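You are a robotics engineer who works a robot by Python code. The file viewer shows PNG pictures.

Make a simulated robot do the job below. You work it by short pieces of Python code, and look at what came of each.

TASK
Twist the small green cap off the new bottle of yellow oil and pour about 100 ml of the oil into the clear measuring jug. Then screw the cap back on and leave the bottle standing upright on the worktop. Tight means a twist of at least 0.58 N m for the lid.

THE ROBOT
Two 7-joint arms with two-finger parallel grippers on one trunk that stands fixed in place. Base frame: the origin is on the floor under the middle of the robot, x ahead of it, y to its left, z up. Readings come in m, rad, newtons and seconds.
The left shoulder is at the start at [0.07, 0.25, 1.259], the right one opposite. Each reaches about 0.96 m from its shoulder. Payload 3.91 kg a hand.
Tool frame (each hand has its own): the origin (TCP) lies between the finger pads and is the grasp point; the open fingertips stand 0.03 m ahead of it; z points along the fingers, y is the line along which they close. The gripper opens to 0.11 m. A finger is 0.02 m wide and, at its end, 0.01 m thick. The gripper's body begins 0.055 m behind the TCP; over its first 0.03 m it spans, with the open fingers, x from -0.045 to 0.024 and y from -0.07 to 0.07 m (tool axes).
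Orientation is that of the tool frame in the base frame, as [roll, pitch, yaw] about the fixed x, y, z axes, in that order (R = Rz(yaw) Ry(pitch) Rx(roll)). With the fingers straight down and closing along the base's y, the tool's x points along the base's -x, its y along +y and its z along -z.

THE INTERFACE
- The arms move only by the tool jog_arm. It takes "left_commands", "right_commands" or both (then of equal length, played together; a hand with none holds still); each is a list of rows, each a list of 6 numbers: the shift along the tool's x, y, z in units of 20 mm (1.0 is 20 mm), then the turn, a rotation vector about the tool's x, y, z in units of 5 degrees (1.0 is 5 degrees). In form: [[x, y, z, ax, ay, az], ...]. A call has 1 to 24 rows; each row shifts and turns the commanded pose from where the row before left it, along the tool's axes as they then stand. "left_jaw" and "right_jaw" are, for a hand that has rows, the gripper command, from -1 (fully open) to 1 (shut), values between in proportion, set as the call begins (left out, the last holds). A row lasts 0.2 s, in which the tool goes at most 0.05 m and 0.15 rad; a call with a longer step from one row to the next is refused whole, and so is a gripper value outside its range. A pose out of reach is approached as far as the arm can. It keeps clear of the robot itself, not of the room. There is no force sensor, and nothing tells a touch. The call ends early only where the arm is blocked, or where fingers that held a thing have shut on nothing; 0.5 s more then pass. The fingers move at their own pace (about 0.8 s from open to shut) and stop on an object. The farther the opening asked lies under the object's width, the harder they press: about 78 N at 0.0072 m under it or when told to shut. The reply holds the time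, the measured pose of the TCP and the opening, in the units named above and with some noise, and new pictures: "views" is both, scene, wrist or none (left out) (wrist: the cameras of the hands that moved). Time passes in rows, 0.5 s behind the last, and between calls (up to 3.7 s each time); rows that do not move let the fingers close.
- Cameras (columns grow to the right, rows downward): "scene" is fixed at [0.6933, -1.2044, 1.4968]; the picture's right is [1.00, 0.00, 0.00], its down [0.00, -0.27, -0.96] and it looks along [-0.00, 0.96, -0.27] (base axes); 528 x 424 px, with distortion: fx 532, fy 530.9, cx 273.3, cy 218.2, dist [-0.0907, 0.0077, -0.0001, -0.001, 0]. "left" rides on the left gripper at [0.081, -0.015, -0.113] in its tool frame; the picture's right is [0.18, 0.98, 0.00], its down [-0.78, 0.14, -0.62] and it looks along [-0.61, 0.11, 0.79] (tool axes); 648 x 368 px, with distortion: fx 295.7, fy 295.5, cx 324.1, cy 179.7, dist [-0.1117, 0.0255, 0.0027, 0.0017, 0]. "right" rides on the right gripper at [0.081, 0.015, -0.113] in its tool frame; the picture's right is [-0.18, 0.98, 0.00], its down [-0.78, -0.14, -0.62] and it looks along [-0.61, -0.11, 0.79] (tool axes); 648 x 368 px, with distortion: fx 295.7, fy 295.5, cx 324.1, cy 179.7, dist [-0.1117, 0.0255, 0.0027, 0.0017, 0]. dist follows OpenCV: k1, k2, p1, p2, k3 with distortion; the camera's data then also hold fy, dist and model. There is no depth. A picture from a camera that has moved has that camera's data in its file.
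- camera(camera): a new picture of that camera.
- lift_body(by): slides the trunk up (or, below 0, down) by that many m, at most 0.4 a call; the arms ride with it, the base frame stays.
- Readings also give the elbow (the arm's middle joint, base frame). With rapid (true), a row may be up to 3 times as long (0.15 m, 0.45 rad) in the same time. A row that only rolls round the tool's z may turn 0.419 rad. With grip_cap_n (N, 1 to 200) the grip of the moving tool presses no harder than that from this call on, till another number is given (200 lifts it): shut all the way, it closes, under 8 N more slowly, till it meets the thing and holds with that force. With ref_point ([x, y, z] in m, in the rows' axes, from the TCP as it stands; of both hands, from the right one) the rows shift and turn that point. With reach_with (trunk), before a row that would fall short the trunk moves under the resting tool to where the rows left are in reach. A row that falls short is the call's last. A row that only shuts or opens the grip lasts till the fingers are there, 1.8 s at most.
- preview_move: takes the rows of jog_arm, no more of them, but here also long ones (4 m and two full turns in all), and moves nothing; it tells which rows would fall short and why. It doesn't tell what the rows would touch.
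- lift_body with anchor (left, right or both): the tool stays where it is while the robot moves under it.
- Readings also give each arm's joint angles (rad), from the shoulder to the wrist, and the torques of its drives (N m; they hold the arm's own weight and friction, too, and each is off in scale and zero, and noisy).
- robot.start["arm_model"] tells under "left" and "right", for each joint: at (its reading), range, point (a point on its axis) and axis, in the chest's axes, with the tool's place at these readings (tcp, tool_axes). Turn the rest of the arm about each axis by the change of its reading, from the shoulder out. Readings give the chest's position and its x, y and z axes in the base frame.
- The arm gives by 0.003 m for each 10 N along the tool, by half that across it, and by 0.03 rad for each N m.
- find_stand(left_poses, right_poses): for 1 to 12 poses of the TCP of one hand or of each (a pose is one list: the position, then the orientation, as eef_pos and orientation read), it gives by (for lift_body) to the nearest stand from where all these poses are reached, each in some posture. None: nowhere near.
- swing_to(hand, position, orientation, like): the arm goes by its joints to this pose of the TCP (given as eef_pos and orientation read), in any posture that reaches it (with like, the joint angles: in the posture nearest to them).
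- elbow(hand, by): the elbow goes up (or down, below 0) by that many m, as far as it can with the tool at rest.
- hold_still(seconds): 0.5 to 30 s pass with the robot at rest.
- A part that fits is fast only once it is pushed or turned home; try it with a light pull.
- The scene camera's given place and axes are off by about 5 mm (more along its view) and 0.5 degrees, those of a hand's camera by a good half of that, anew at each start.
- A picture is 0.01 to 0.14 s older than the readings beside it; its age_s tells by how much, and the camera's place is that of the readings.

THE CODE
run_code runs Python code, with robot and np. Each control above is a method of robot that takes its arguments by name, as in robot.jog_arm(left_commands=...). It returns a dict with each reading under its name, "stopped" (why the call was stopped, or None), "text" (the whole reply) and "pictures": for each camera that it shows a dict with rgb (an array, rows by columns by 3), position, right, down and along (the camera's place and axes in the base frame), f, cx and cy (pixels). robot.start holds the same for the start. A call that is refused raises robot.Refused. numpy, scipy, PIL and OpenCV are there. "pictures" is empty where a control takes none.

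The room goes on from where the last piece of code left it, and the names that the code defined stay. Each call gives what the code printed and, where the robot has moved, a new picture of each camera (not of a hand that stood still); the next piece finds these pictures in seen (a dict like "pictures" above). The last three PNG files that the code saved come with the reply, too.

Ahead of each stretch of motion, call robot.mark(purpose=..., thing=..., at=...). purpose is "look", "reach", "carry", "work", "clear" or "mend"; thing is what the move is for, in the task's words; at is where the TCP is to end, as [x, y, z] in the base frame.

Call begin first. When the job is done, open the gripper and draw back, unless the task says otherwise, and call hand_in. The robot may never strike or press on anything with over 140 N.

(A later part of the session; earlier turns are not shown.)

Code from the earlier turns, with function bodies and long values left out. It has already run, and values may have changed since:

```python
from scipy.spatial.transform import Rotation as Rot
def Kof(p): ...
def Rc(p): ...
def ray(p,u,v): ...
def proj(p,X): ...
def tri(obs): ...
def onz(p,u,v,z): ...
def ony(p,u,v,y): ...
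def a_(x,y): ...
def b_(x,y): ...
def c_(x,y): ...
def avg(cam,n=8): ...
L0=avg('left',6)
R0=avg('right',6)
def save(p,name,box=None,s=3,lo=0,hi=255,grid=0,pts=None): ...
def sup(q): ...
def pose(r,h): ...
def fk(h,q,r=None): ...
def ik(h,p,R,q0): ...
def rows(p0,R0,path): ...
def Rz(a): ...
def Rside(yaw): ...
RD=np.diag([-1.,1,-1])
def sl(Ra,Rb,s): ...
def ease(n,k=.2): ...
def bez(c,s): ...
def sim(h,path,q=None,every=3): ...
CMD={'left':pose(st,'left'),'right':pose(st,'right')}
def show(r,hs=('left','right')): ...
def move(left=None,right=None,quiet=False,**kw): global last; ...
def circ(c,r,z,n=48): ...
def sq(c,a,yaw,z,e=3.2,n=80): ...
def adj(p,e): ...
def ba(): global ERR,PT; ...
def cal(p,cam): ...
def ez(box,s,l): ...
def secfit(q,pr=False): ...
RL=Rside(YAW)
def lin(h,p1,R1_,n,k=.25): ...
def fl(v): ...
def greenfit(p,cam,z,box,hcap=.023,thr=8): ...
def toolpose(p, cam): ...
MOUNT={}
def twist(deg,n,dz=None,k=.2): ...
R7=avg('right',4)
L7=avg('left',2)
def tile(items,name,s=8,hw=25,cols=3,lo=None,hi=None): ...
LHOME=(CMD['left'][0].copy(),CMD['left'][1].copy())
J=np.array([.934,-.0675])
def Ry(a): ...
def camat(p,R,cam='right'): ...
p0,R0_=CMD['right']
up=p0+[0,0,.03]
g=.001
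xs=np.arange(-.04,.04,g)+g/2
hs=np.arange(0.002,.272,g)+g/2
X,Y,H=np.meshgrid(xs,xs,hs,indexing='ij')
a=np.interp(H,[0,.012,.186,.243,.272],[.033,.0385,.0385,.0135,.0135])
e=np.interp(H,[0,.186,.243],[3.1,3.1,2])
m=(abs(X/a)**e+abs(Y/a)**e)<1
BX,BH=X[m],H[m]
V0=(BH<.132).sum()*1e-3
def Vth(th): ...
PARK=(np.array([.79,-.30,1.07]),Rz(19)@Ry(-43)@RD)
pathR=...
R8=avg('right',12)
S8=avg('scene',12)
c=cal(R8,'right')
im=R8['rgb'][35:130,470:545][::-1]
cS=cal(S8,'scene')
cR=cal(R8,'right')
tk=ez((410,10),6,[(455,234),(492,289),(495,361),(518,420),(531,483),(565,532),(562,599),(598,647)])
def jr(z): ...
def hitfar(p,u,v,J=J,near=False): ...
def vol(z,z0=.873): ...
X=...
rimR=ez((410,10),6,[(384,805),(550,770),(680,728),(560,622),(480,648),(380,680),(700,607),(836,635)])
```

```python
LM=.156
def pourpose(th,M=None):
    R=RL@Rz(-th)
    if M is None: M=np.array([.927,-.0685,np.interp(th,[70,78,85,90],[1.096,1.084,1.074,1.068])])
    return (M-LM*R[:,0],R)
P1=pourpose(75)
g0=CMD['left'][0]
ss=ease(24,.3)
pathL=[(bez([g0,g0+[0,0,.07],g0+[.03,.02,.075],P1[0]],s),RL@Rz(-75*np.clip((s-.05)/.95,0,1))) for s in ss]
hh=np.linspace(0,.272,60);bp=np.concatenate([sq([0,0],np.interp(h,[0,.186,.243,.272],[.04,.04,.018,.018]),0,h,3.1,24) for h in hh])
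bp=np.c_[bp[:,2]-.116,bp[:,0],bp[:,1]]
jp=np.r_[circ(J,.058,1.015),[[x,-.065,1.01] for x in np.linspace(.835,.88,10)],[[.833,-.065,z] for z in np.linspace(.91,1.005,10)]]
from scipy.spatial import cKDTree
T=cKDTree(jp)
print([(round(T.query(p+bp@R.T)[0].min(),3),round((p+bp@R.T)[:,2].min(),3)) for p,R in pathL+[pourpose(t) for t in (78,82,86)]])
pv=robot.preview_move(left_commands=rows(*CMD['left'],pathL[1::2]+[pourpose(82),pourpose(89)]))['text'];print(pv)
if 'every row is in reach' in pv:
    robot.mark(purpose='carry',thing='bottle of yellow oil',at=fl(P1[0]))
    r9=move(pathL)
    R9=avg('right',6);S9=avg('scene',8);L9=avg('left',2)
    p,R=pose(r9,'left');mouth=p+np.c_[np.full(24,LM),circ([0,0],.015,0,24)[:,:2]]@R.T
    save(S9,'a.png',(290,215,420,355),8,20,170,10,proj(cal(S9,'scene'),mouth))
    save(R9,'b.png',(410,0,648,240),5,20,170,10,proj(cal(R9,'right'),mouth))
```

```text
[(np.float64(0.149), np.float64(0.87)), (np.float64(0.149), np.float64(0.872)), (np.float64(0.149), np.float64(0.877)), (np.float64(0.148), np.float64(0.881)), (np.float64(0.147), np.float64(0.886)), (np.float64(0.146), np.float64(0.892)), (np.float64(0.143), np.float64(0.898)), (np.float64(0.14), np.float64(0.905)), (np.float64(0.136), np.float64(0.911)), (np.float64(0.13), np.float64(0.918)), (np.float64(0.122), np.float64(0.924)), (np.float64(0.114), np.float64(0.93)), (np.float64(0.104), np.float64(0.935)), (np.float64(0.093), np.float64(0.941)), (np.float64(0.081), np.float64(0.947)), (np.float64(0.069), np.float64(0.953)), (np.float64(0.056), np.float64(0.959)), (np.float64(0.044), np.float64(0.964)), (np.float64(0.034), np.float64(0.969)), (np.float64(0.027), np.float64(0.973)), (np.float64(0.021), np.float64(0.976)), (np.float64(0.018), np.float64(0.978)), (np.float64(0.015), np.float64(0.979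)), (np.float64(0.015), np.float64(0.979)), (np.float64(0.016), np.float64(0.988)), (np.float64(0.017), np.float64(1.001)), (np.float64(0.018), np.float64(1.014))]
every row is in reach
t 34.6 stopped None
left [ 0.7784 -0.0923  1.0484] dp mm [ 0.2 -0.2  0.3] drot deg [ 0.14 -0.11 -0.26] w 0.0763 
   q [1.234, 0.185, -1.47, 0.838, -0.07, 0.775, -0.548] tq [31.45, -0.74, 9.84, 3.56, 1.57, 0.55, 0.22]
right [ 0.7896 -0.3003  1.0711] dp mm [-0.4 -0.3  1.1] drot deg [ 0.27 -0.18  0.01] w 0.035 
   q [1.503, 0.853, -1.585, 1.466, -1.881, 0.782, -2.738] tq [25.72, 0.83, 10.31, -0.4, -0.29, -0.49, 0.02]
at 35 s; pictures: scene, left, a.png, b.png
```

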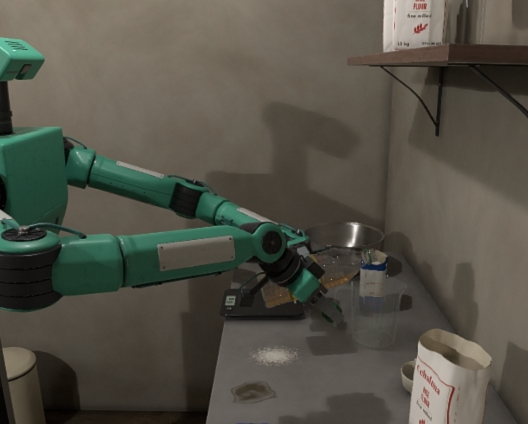

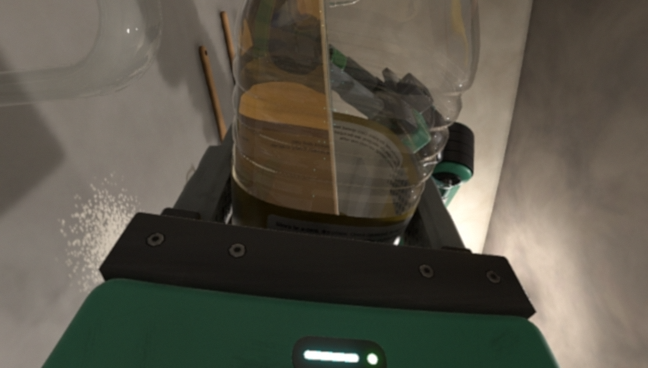

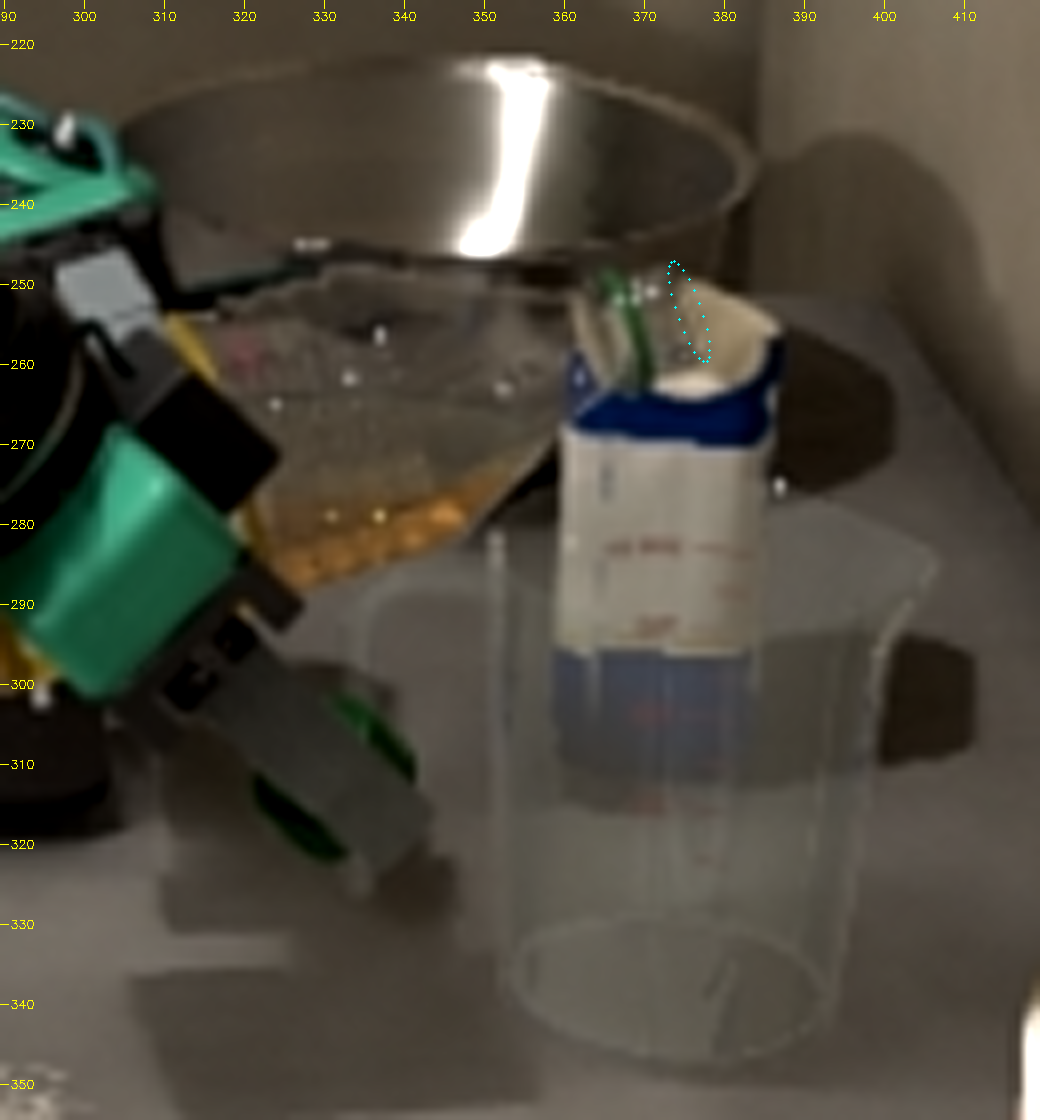

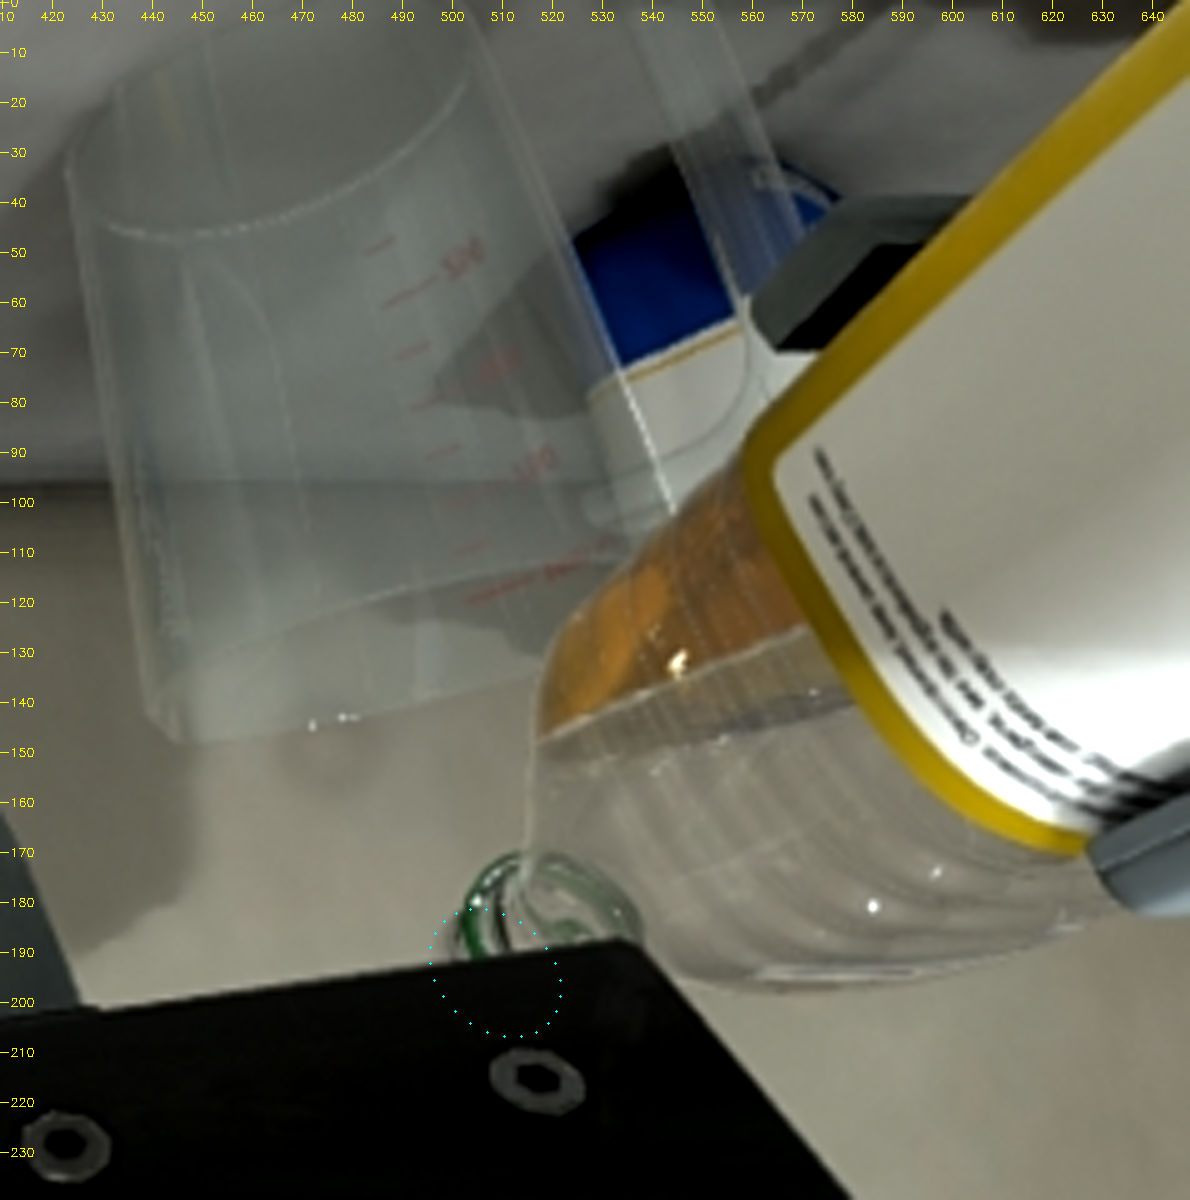

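```python
cL=cal(L9,'left');cR=cal(R9,'right');p,R=pose(r9,'left')
def onplane(c,u,v,p0,n):
    o,d=ray(c,u,v);return o+d*((p0-o)@n)/(d@n)
print('cam z',cL['position'],[onplane(cL,u,v,p-.0385*R[:,2],R[:,2]) for u,v in [(337,205),(331,100),(326,20)]])
print([onplane(cR,u,v,p+.0385*R[:,2],R[:,2]) for u,v in ez((410,0),5,[(800,630),(700,670)])])
th=np.degrees(np.arccos(R[2,0]));t=np.radians(th)
zz=np.sort(p[2]+(BH-.116)*np.cos(t)-BX*np.sin(t));print(th,'model level',zz[int(V0*1000)],[ (z,np.searchsorted(zz,z)/1000) for z in (1.048,1.05,1.052,1.054,1.056)])
print('ring',tri([(cal(S9,'scene'),367.3,256),(cR,518.5,187.5)]),p+R[:,0]*.137)
```

```text
cam z [0.8464 0.0295 1.058 ] [array([ 0.7918, -0.0513,  1.0564]), array([ 0.8278, -0.0458,  1.057 ]), array([ 0.8467, -0.0429,  1.0573])]
[array([ 0.8048, -0.1272,  1.054 ]), array([ 0.8223, -0.1245,  1.0539])]
74.87391420854628 model level 1.055016252401903 [(1.048, np.float64(566.238)), (1.05, np.float64(597.16)), (1.052, np.float64(628.47)), (1.054, np.float64(659.52)), (1.056, np.float64(689.812))]
ring (array([ 0.9075, -0.0747,  1.0848]), [array([0. , 0.1]), array([0.1, 0.1])]) [ 0.9091 -0.0723  1.0841]
at 35 s; pictures: none, as the robot has not moved
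```

```python
TH=75
def tilt(to,n,hold=0,k=.3,**kw):
    global TH
    path=[pourpose(TH+(to-TH)*s) for s in ease(n,k)];path+=[path[-1]]*hold;TH=to
    return move(path,**kw)
robot.mark(purpose='work',thing='pour the yellow oil into the clear measuring jug',at=fl(pourpose(84.5)[0]))
r10=tilt(83.5,14,4,k=.45)
def look(n=4):
    global Rn,Sn
    Rn=avg('right',n);Sn=avg('scene',n)
    save(Sn,'a.png',(320,235,420,355),8,20,170,10)
    save(Rn,'b.png',(410,0,600,200),6,20,170,10,proj(cal(Rn,'right'),circ(J,jr(.8885),.8885)))
look()
```

```text
t 38.6 stopped None
left [ 0.7736 -0.0939  1.0599] dp mm [-0.3 -1.2  1.4] drot deg [ 0.23 -0.29 -0.1 ] w 0.0763 
   q [1.257, 0.206, -1.497, 0.885, -0.042, 0.744, -0.398] tq [31.86, -1.38, 10.05, 3.36, 1.48, 0.52, 0.12]
right [ 0.7896 -0.3003  1.0711] dp mm [-0.4 -0.3  1.1] drot deg [ 0.27 -0.18  0.01] w 0.035 
   q [1.503, 0.853, -1.585, 1.466, -1.881, 0.782, -2.738] tq [25.94, 1.0, 10.57, -0.29, -0.22, -0.5, 0.01]
at 39 s; pictures: scene, left, a.png, b.png
```

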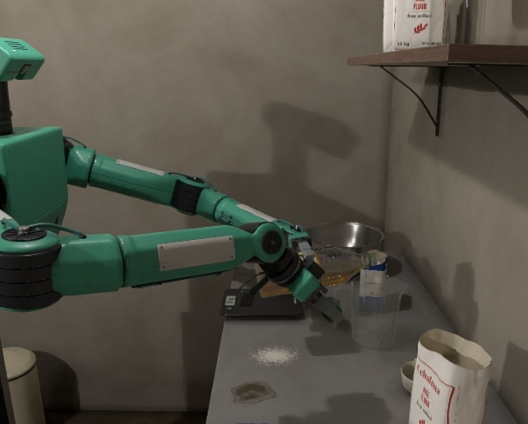

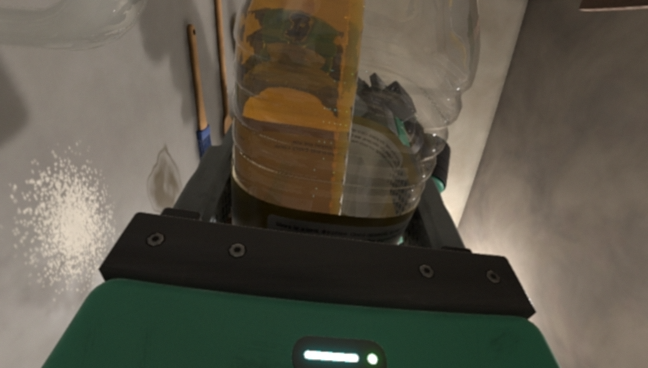

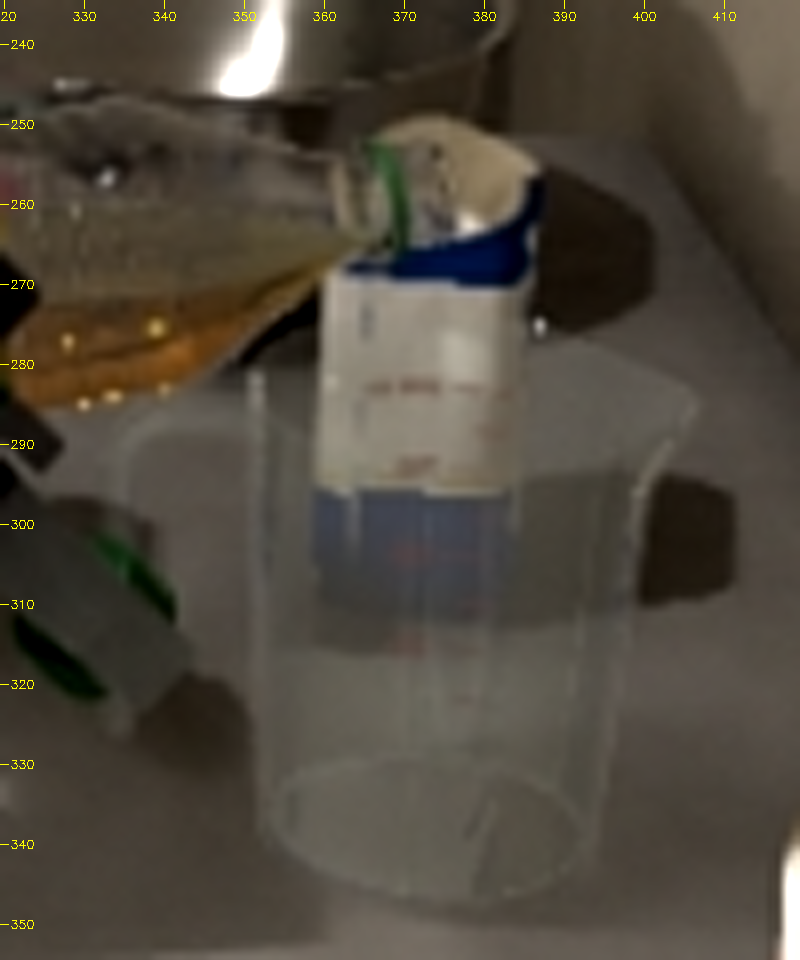

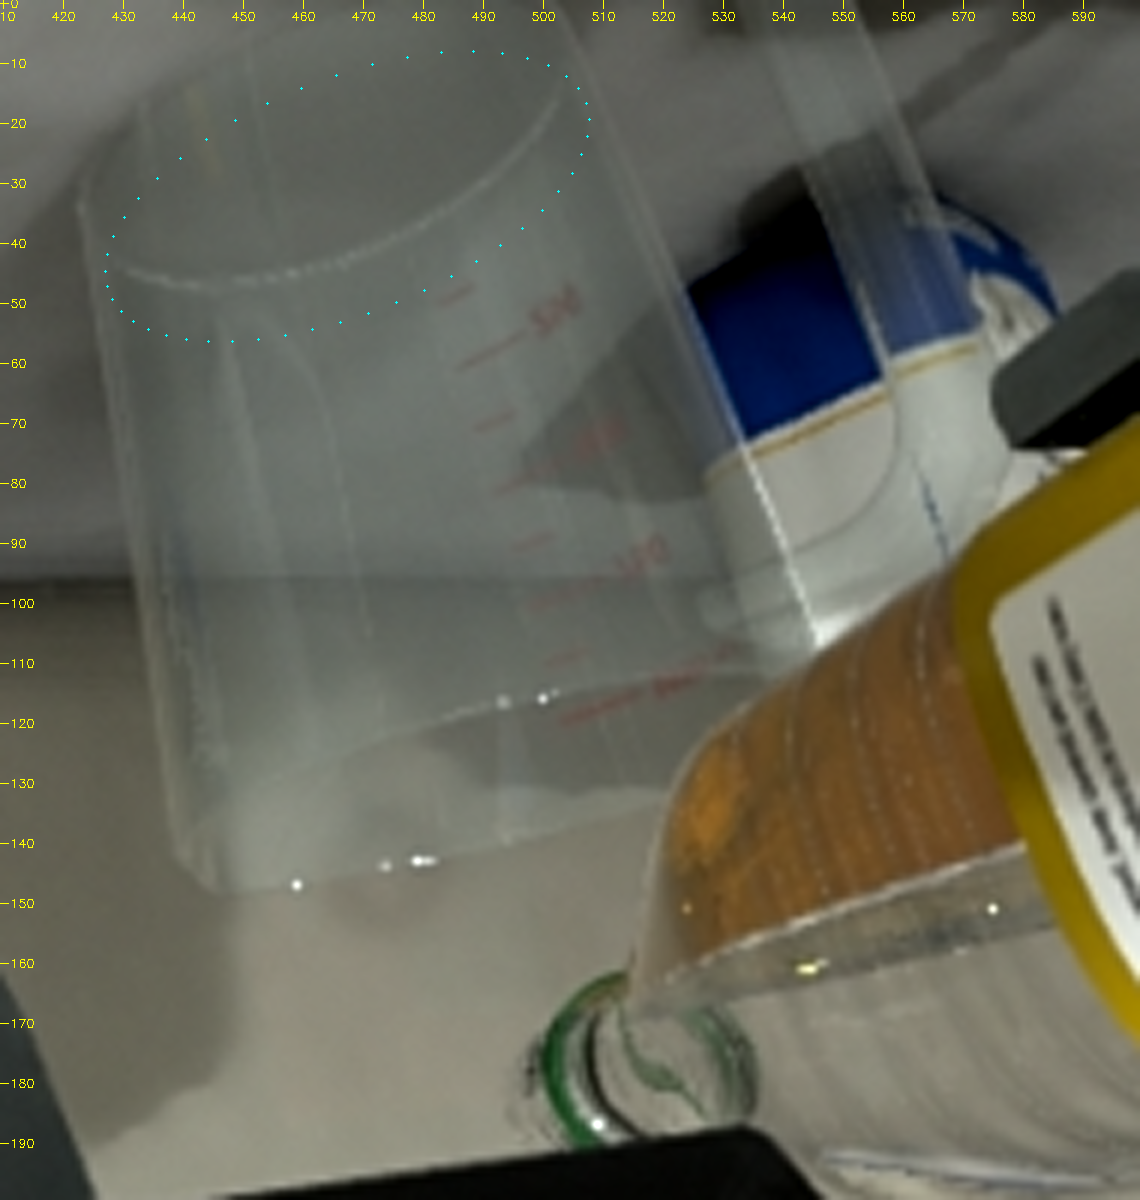

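```python
RE,SE=Rn,Sn
r11=tilt(86,6,2)
look()
```

```text
t 40.3 stopped None
left [ 0.7723 -0.093   1.0626] dp mm [-1.  -0.2  0.7] drot deg [ 0.09 -0.11 -0.17] w 0.0763 
   q [1.262, 0.211, -1.501, 0.899, -0.03, 0.738, -0.356] tq [32.31, -1.18, 10.26, 3.22, 1.42, 0.64, 0.01]
right [ 0.7896 -0.3003  1.0711] dp mm [-0.4 -0.3  1.1] drot deg [ 0.27 -0.18  0.01] w 0.035 
   q [1.503, 0.853, -1.585, 1.466, -1.881, 0.782, -2.738] tq [25.84, 0.87, 10.02, -0.35, -0.23, -0.59, -0.02]
at 41 s; pictures: scene, a.png, b.png
```

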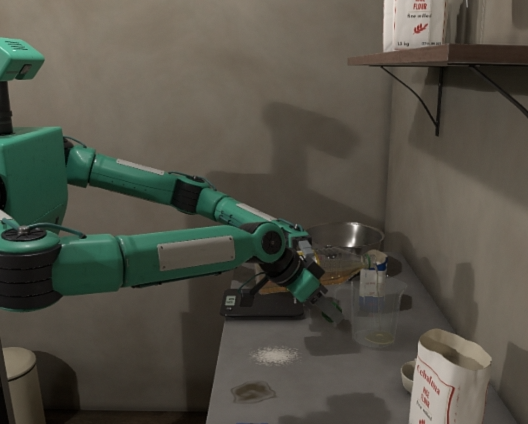

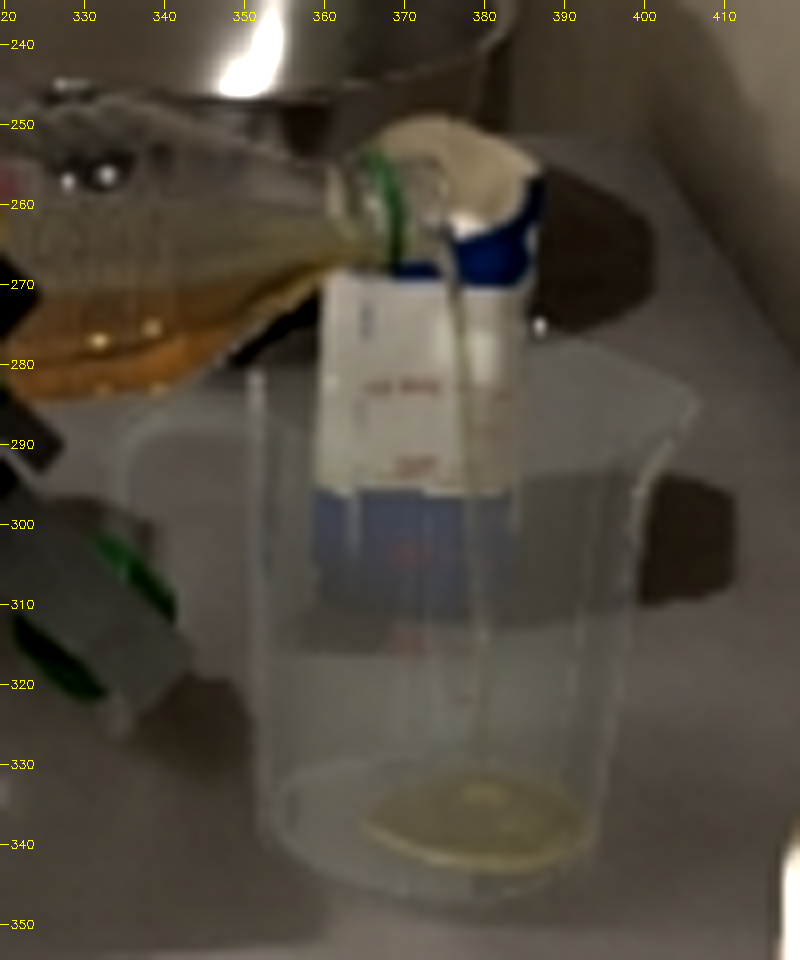

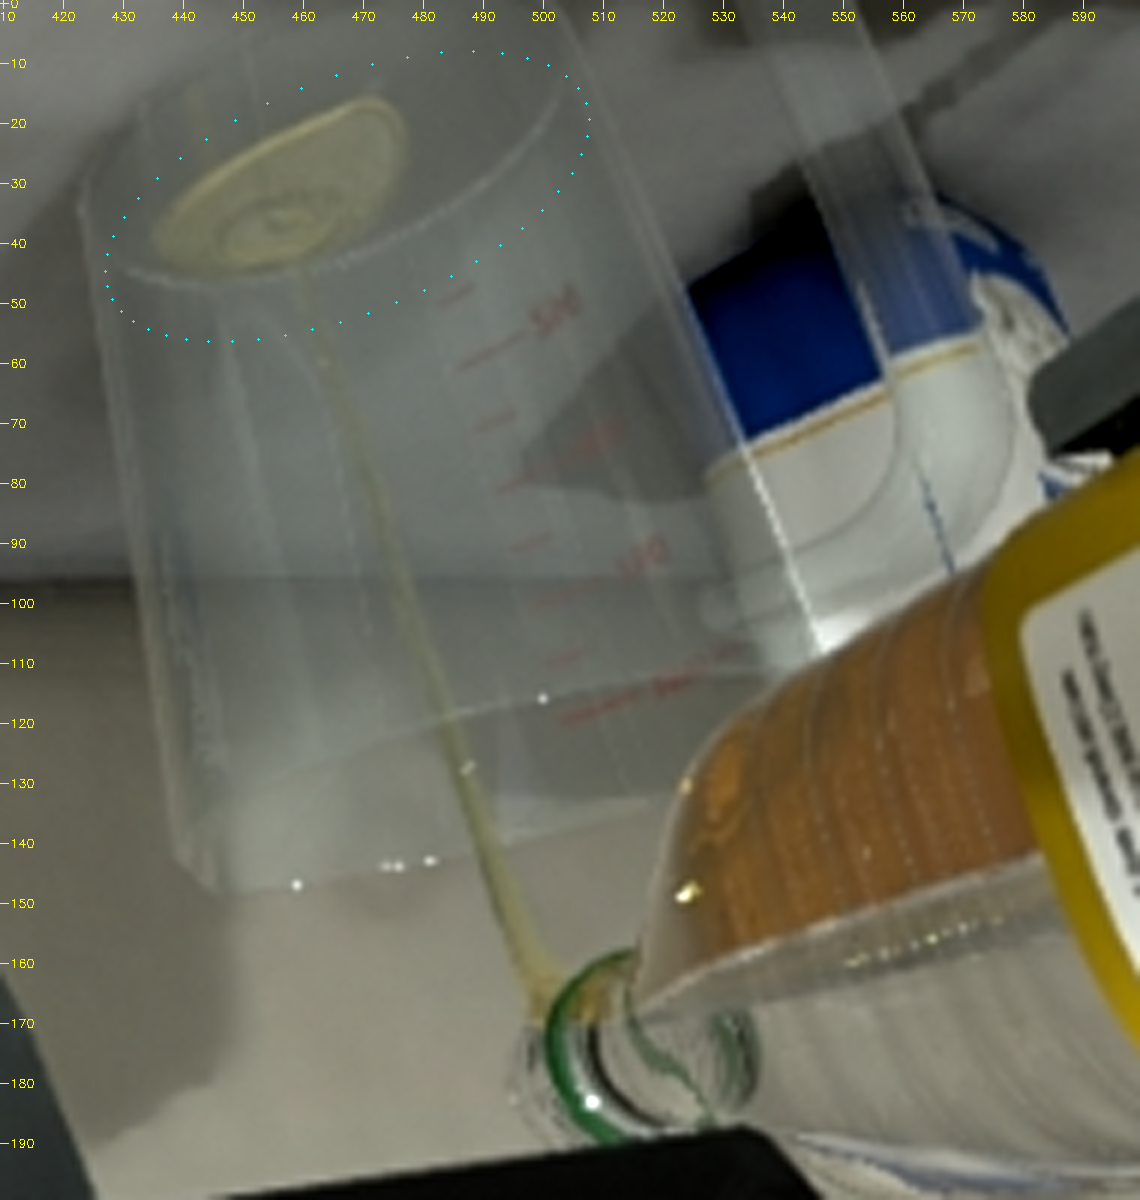

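```python
last=robot.hold_still(seconds=4);show(last,('left',))
from scipy.ndimage import map_coordinates
def prof(p,cam,a0,a1):
    c=cal(p,cam);im=p['rgb'].astype(float);yl=(im[...,0]-im[...,2])/(im.sum(2)/3);zs=np.arange(.868,.905,.0005);an=np.radians(np.linspace(a0,a1,15));o=[]
    for z in zs:
        uv=proj(c,np.c_[J[0]+jr(z)*np.cos(an),J[1]+jr(z)*np.sin(an),np.full(15,z)]);o.append(np.median(map_coordinates(yl,[uv[:,1],uv[:,0]],order=1)))
    return zs,np.array(o)
def look(n=4):
    global Rn,Sn
    Rn=avg('right',n);Sn=avg('scene',n)
    save(Sn,'a.png',(335,245,415,355),8,20,170,10)
    save(Rn,'b.png',(415,0,525,85),11,30,150,10,proj(cal(Rn,'right'),circ(J,jr(.8885),.8885)))
    zs,o=prof(Rn,'right',78,100);print('R',[(round(float(z),3),round(float(v),2)) for z,v in zip(zs[8:58:2],o[8:58:2])])
look()
```

```text
t 48.3 stopped None
left [ 0.7722 -0.0931  1.0626] dp mm [-1.1 -0.3  0.7] drot deg [ 0.09 -0.11 -0.17] w 0.0763 
   q [1.262, 0.211, -1.501, 0.899, -0.03, 0.738, -0.356] tq [31.59, -0.78, 9.44, 3.08, 1.42, 0.53, 0.04]
R [(0.872, 0.14), (0.873, 0.14), (0.874, 0.14), (0.875, 0.14), (0.876, 0.14), (0.877, 0.15), (0.878, 0.16), (0.879, 0.16), (0.88, 0.17), (0.881, 0.16), (0.882, 0.14), (0.883, 0.12), (0.884, 0.09), (0.885, 0.05), (0.886, 0.03), (0.887, 0.02), (0.888, 0.01), (0.889, 0.01), (0.89, 0.01), (0.891, 0.01), (0.892, 0.0), (0.893, 0.0), (0.894, 0.0), (0.895, 0.01), (0.896, 0.01)]
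at 49 s; pictures: scene, a.png, b.png
```

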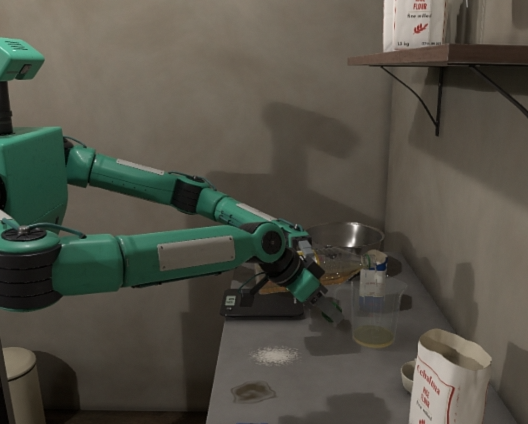

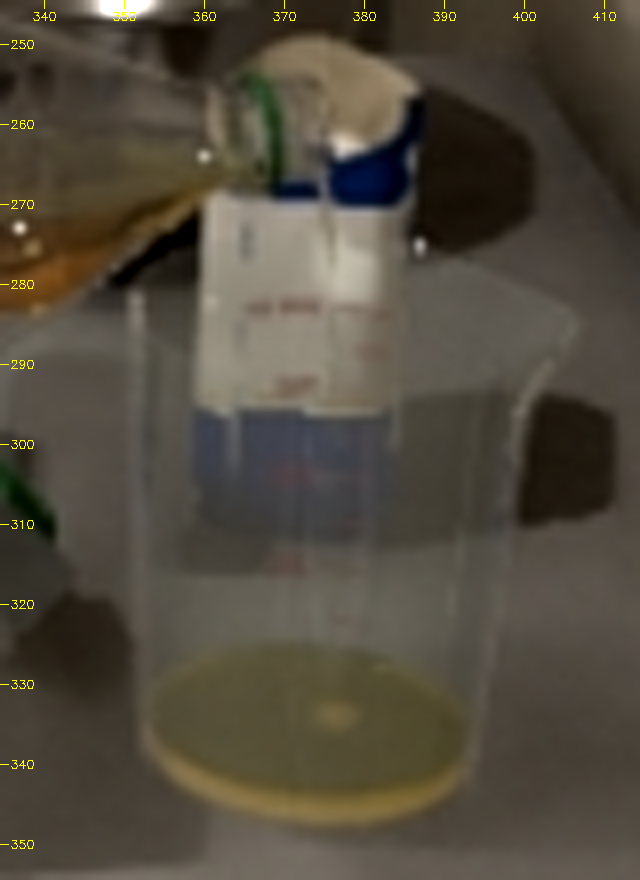

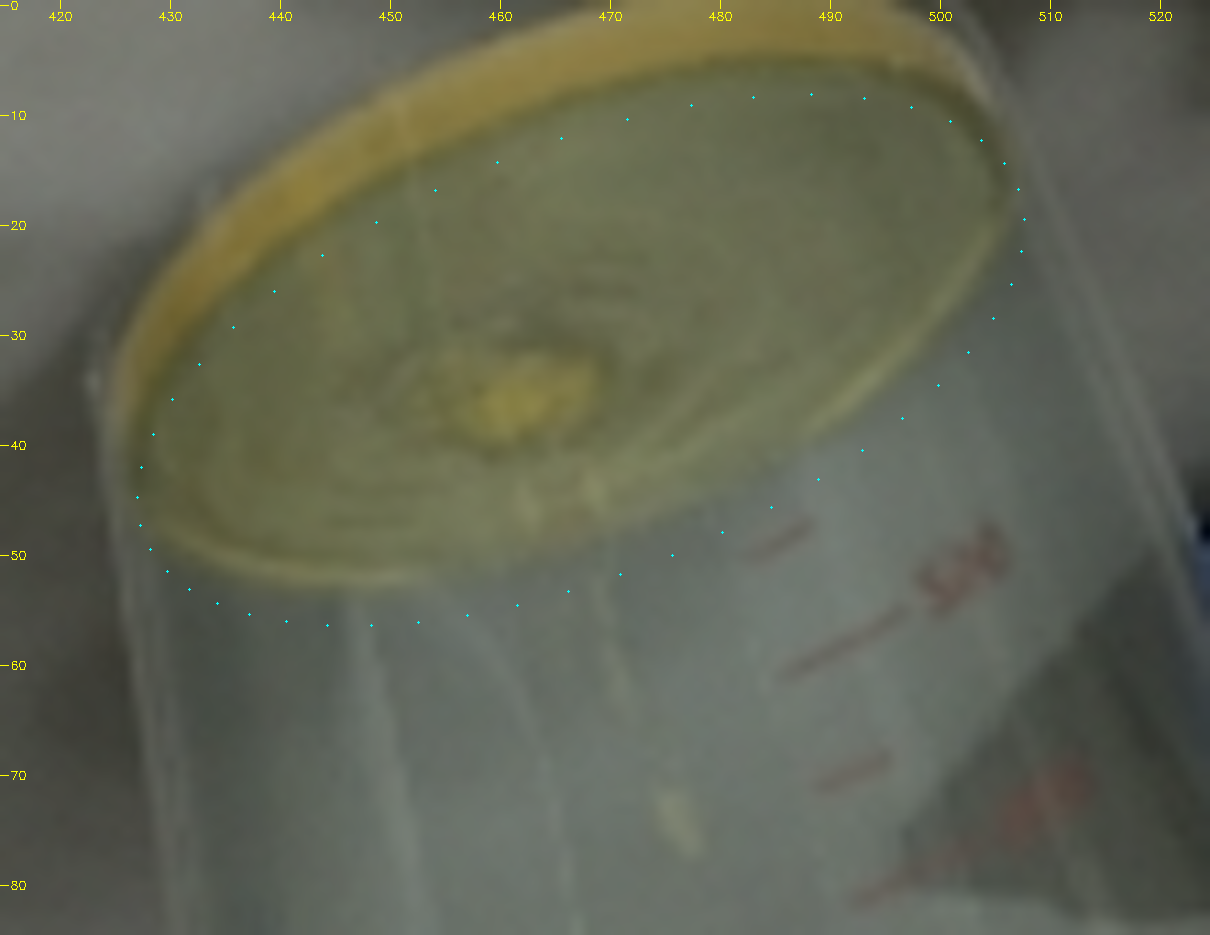

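```python
RREF=dict(Rn)
def level(n=2):
    p=avg('right',n);q=dict(RREF);q['rgb']=p['rgb'];zs,o=prof(q,'right',78,100)
    hi=np.median(o[(zs>.876)&(zs<.882)]);lo=np.median(o[zs>.897]);m=(hi+lo)/2
    i=np.where((zs>.88)&(o<m))[0][0];z=zs[i-1]+.0005*(o[i-1]-m)/(o[i-1]-o[i]);return z,62+(z-.8842)*7400
z,v=level();print('start',z,v)
if v<88: tilt(86.5,2,quiet=True)
for i in range(30):
    z,v=level();print(last['time_s'],round(z,4),round(v,1))
    if v>=96.5: break
    last=robot.hold_still(seconds=.5)
r12=tilt(78,6)
print(level(4));look(8)
```

```text
start 0.8855366740625888 71.89138806315756
53.0 0.8852 69.3
53.6 0.8857 73.4
54.2 0.8858 73.5
54.8 0.8869 81.6
55.4 0.8864 78.4
56.0 0.887 82.8
56.6 0.8873 85.0
57.2 0.8873 85.1
57.8 0.8873 85.3
58.4 0.8879 89.6
59.0 0.8876 87.2
59.7 0.888 90.0
60.3 0.8883 92.3
60.9 0.8883 92.6
61.5 0.8886 94.3
62.1 0.8882 91.3
62.8 0.8885 94.1
63.4 0.8887 95.6
64.0 0.889 97.3
t 65.4 stopped None
left [ 0.776  -0.0929  1.053 ] dp mm [-0.3 -0.5  1.4] drot deg [-0.04 -0.04 -0.24] w 0.0762 
   q [1.236, 0.194, -1.468, 0.857, -0.07, 0.764, -0.49] tq [32.12, -1.57, 9.31, 3.61, 1.39, 0.61, 0.16]
right [ 0.7896 -0.3003  1.0711] dp mm [-0.4 -0.3  1.1] drot deg [ 0.27 -0.18  0.01] w 0.035 
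   q [1.503, 0.853, -1.585, 1.466, -1.881, 0.782, -2.738] tq [25.82, 1.51, 10.4, -0.45, -0.28, -0.54, 0.03]
(np.float64(0.8891910497425357), np.float64(98.93376809476436))
R [(0.872, 0.15), (0.873, 0.15), (0.874, 0.15), (0.875, 0.15), (0.876, 0.15), (0.877, 0.15), (0.878, 0.15), (0.879, 0.14), (0.88, 0.14), (0.881, 0.15), (0.882, 0.15), (0.883, 0.16), (0.884, 0.16), (0.885, 0.16), (0.886, 0.15), (0.887, 0.13), (0.888, 0.11), (0.889, 0.09), (0.89, 0.06), (0.891, 0.03), (0.892, 0.02), (0.893, 0.01), (0.894, 0.01), (0.895, 0.01), (0.896, 0.01)]
at 66 s; pictures: scene, left, a.png, b.png
```

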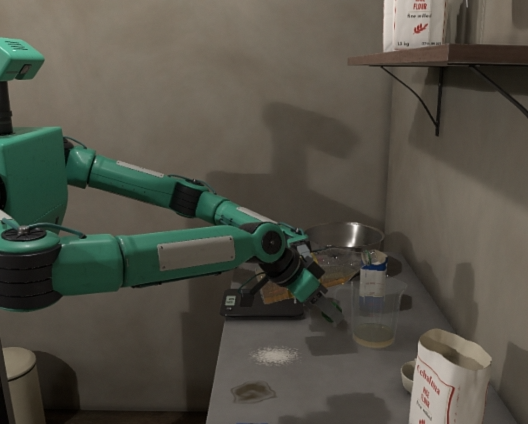

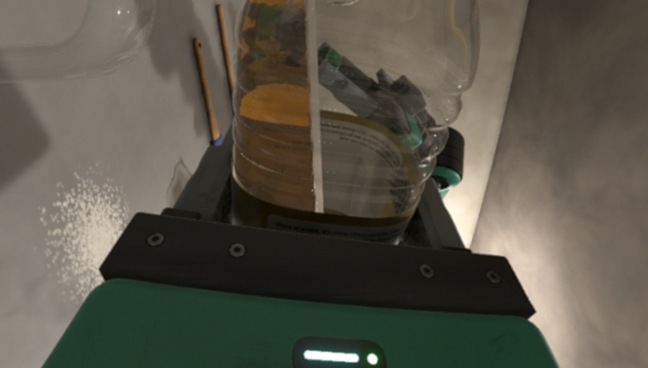

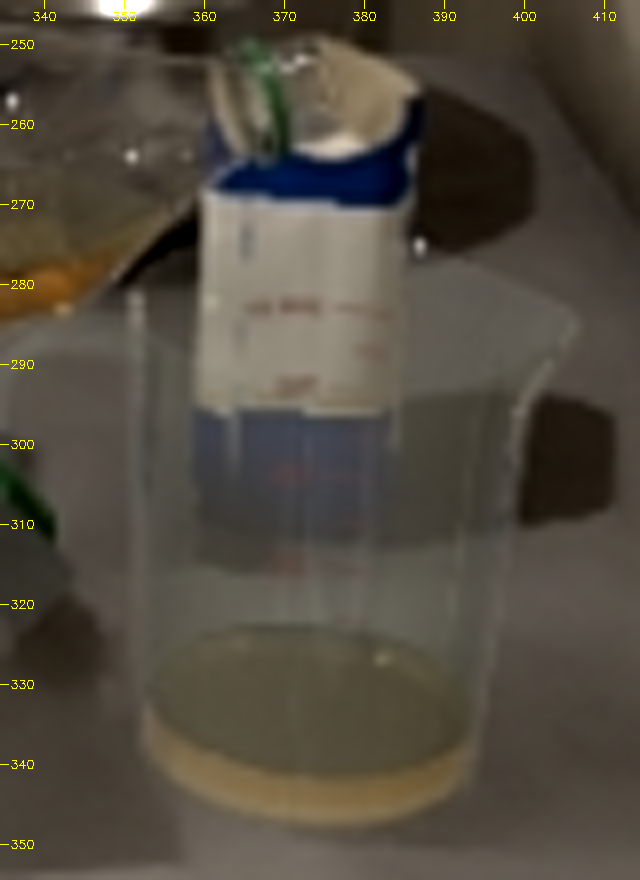

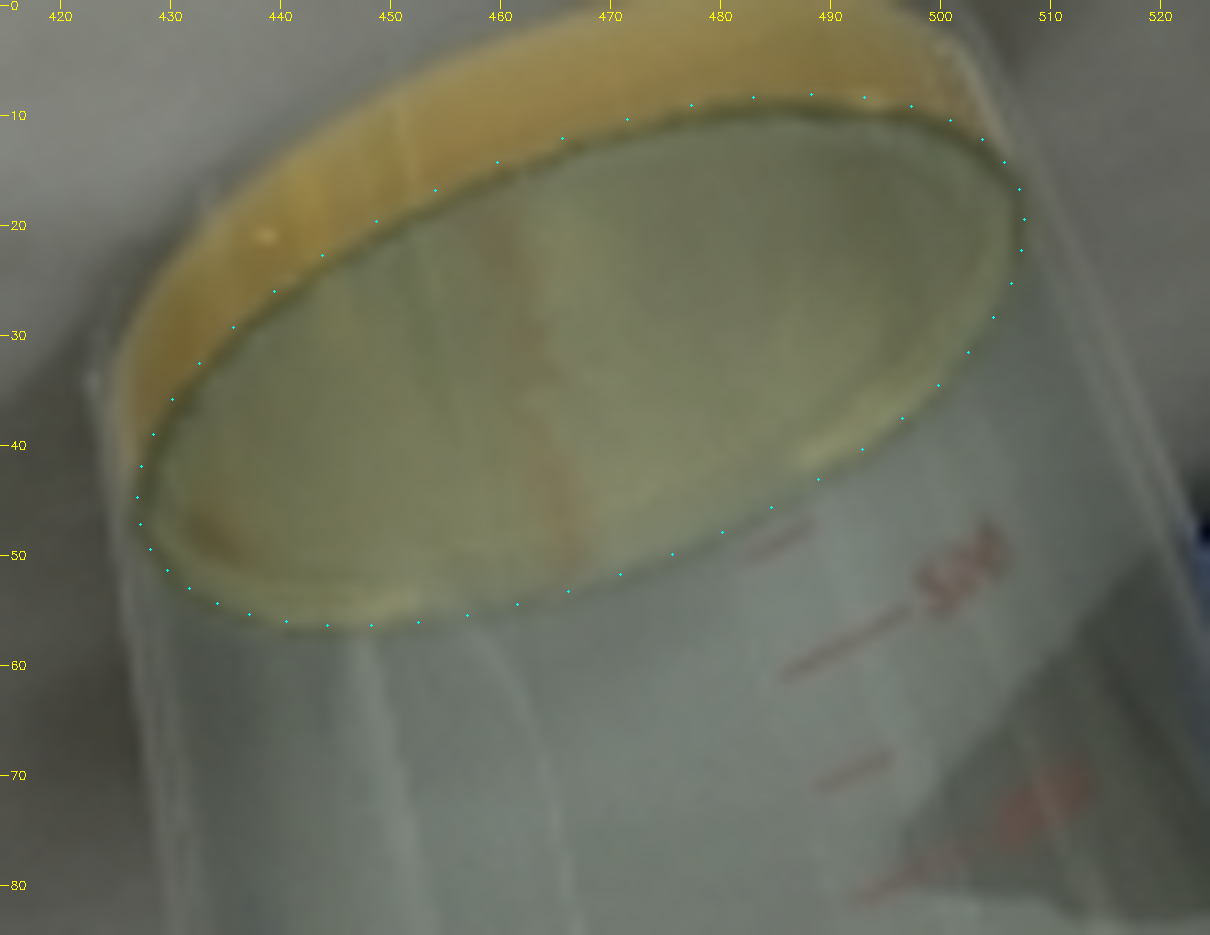

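```python
L12=avg('left',6)
tile([(L9,325,170),(L12,325,170),(L9,325,50),(L12,325,50)],'a.png',6,50,2,20,170)
cR=cal(Rn,'right')
for x,y in [(780,542),(843,643)]: print(hitfar(cR,*ez((415,0),11,[(x,y)])[0]))
for x,y in [(300,150),(400,85),(500,36)]: print('floor',hitfar(cR,*ez((415,0),11,[(x,y)])[0],near=True))
for x,y in [(300,290),(430,208),(560,155),(800,108)]: print('top',hitfar(cR,*ez((415,0),11,[(x,y)])[0],near=True))
```

```text
[ 0.9527 -0.023   0.8932]
[ 0.9499 -0.0209  0.9088]
floor [ 0.9157 -0.111   0.8752]
floor [ 0.9058 -0.1052  0.8747]
floor [ 0.8983 -0.0982  0.8742]
top [ 0.9187 -0.1131  0.8906]
top [ 0.9054 -0.1062  0.8902]
top [ 0.8962 -0.0972  0.8904]
top [ 0.8866 -0.0756  0.8902]
at 66 s; pictures: a.png
```

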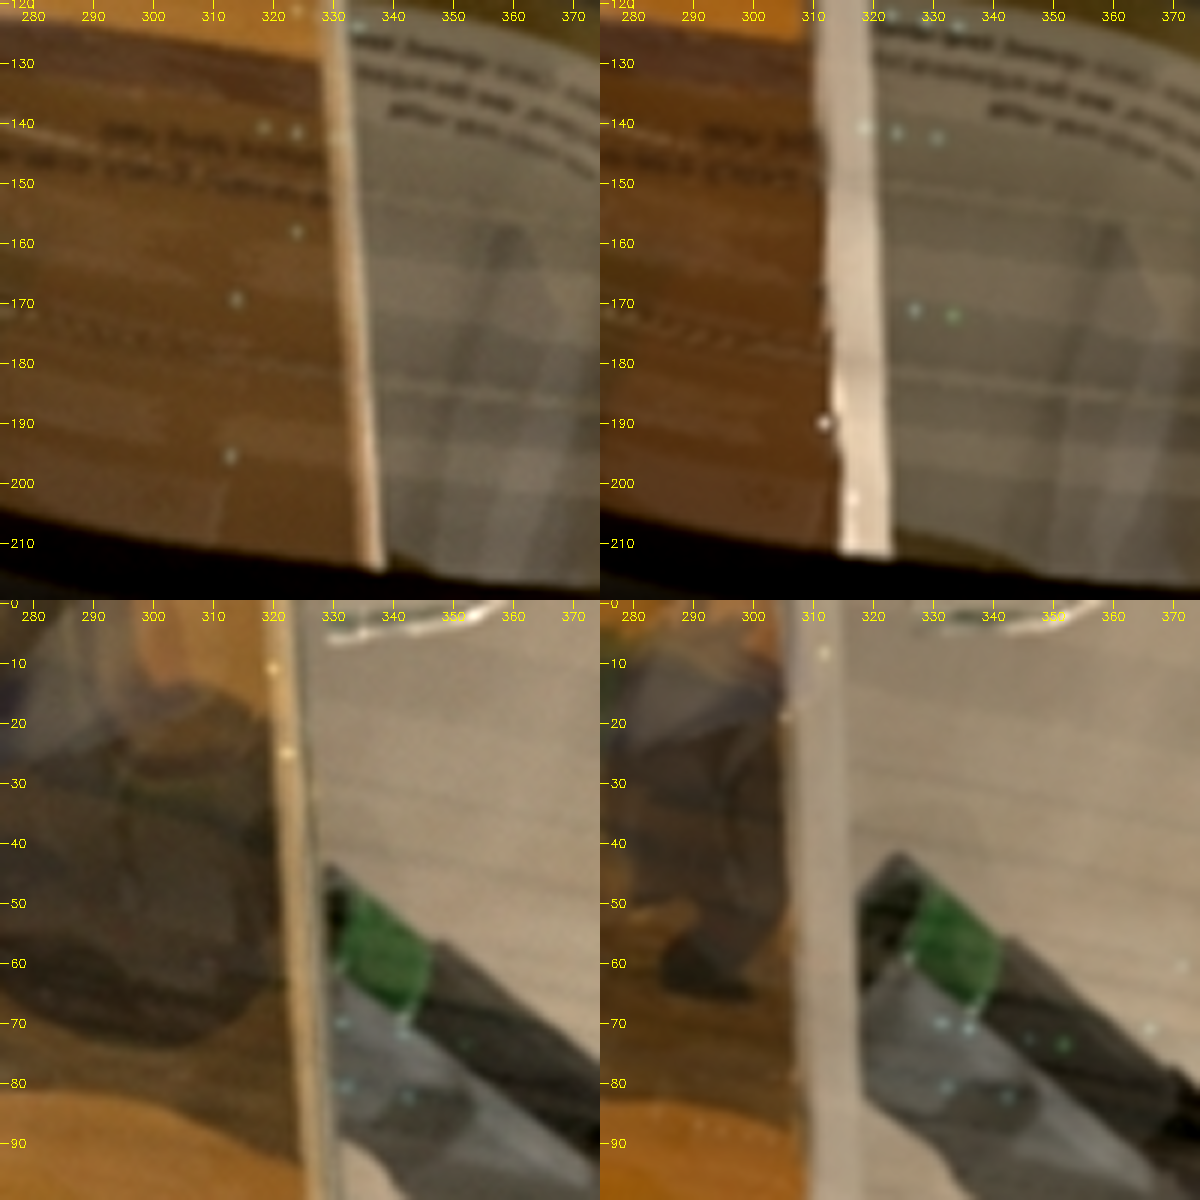

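```python
for Lp,uv in [(L9,[(335.3,213),(328,130),(321.3,40)]),(L12,[(314.5,211),(310.3,130),(306,40)])]:
    p,R=toolpose(Lp,'left');c=cal(Lp,'left');t=np.arccos(R[2,0]);zz=np.sort(p[2]+(BH-.116)*np.cos(t)-BX*np.sin(t))
    print(np.degrees(t),[np.searchsorted(zz,onplane(c,u,v,p-.0385*R[:,2],R[:,2])[2])/1000 for u,v in uv])
```

```text
74.8484314451271 [np.float64(696.36), np.float64(696.072), np.float64(700.304)]
77.96357018991911 [np.float64(563.266), np.float64(569.69), np.float64(574.868)]
at 66 s; pictures: none, as the robot has not moved
```

```python
P2=CMD['left'];g0=LHOME[0]
pathL=[(bez([g0,g0+[0,0,.07],g0+[.03,.02,.08],P2[0]],1-s),RL@Rz(-78*np.clip((1-s-.06)/.94,0,1))) for s in ease(24,.3)]
print(min(T.query(p+bp@R.T)[0].min() for p,R in pathL),[round(float((p+bp@R.T)[:,2].min()),3) for p,R in pathL[-8:]])
robot.mark(purpose='carry',thing='bottle of yellow oil',at=fl(g0))
r13=move(pathL)
L13=avg('left',6);S13=avg('scene',8);R13=avg('right',6)
tile([(L7,330,130),(L13,330,130)],'a.png',3,115,2,10,170)
save(S13,'b.png',(220,260,420,380),6,30,160,10)
save(R13,'c.png',(400,0,648,170),5,30,160,10)
```

```text
0.016418834526391535 [0.899, 0.892, 0.887, 0.882, 0.877, 0.872, 0.87, 0.869]
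t 71.1 stopped None
left [ 0.6608 -0.1497  0.9873] dp mm [-0.9  0.   2.3] drot deg [-0.   -0.1  -0.22] w 0.0761 
   q [0.909, 0.218, -1.203, 1.225, -0.569, 0.518, -1.691] tq [24.63, -3.45, 9.12, 8.33, 0.86, 0.32, 0.03]
right [ 0.7895 -0.3003  1.0712] dp mm [-0.5 -0.3  1.2] drot deg [ 0.27 -0.18  0.01] w 0.035 
   q [1.503, 0.852, -1.585, 1.464, -1.881, 0.78, -2.74] tq [26.05, 1.29, 10.29, -0.42, -0.26, -0.55, -0.01]
at 71 s; pictures: scene, left, a.png, b.png, c.png
```

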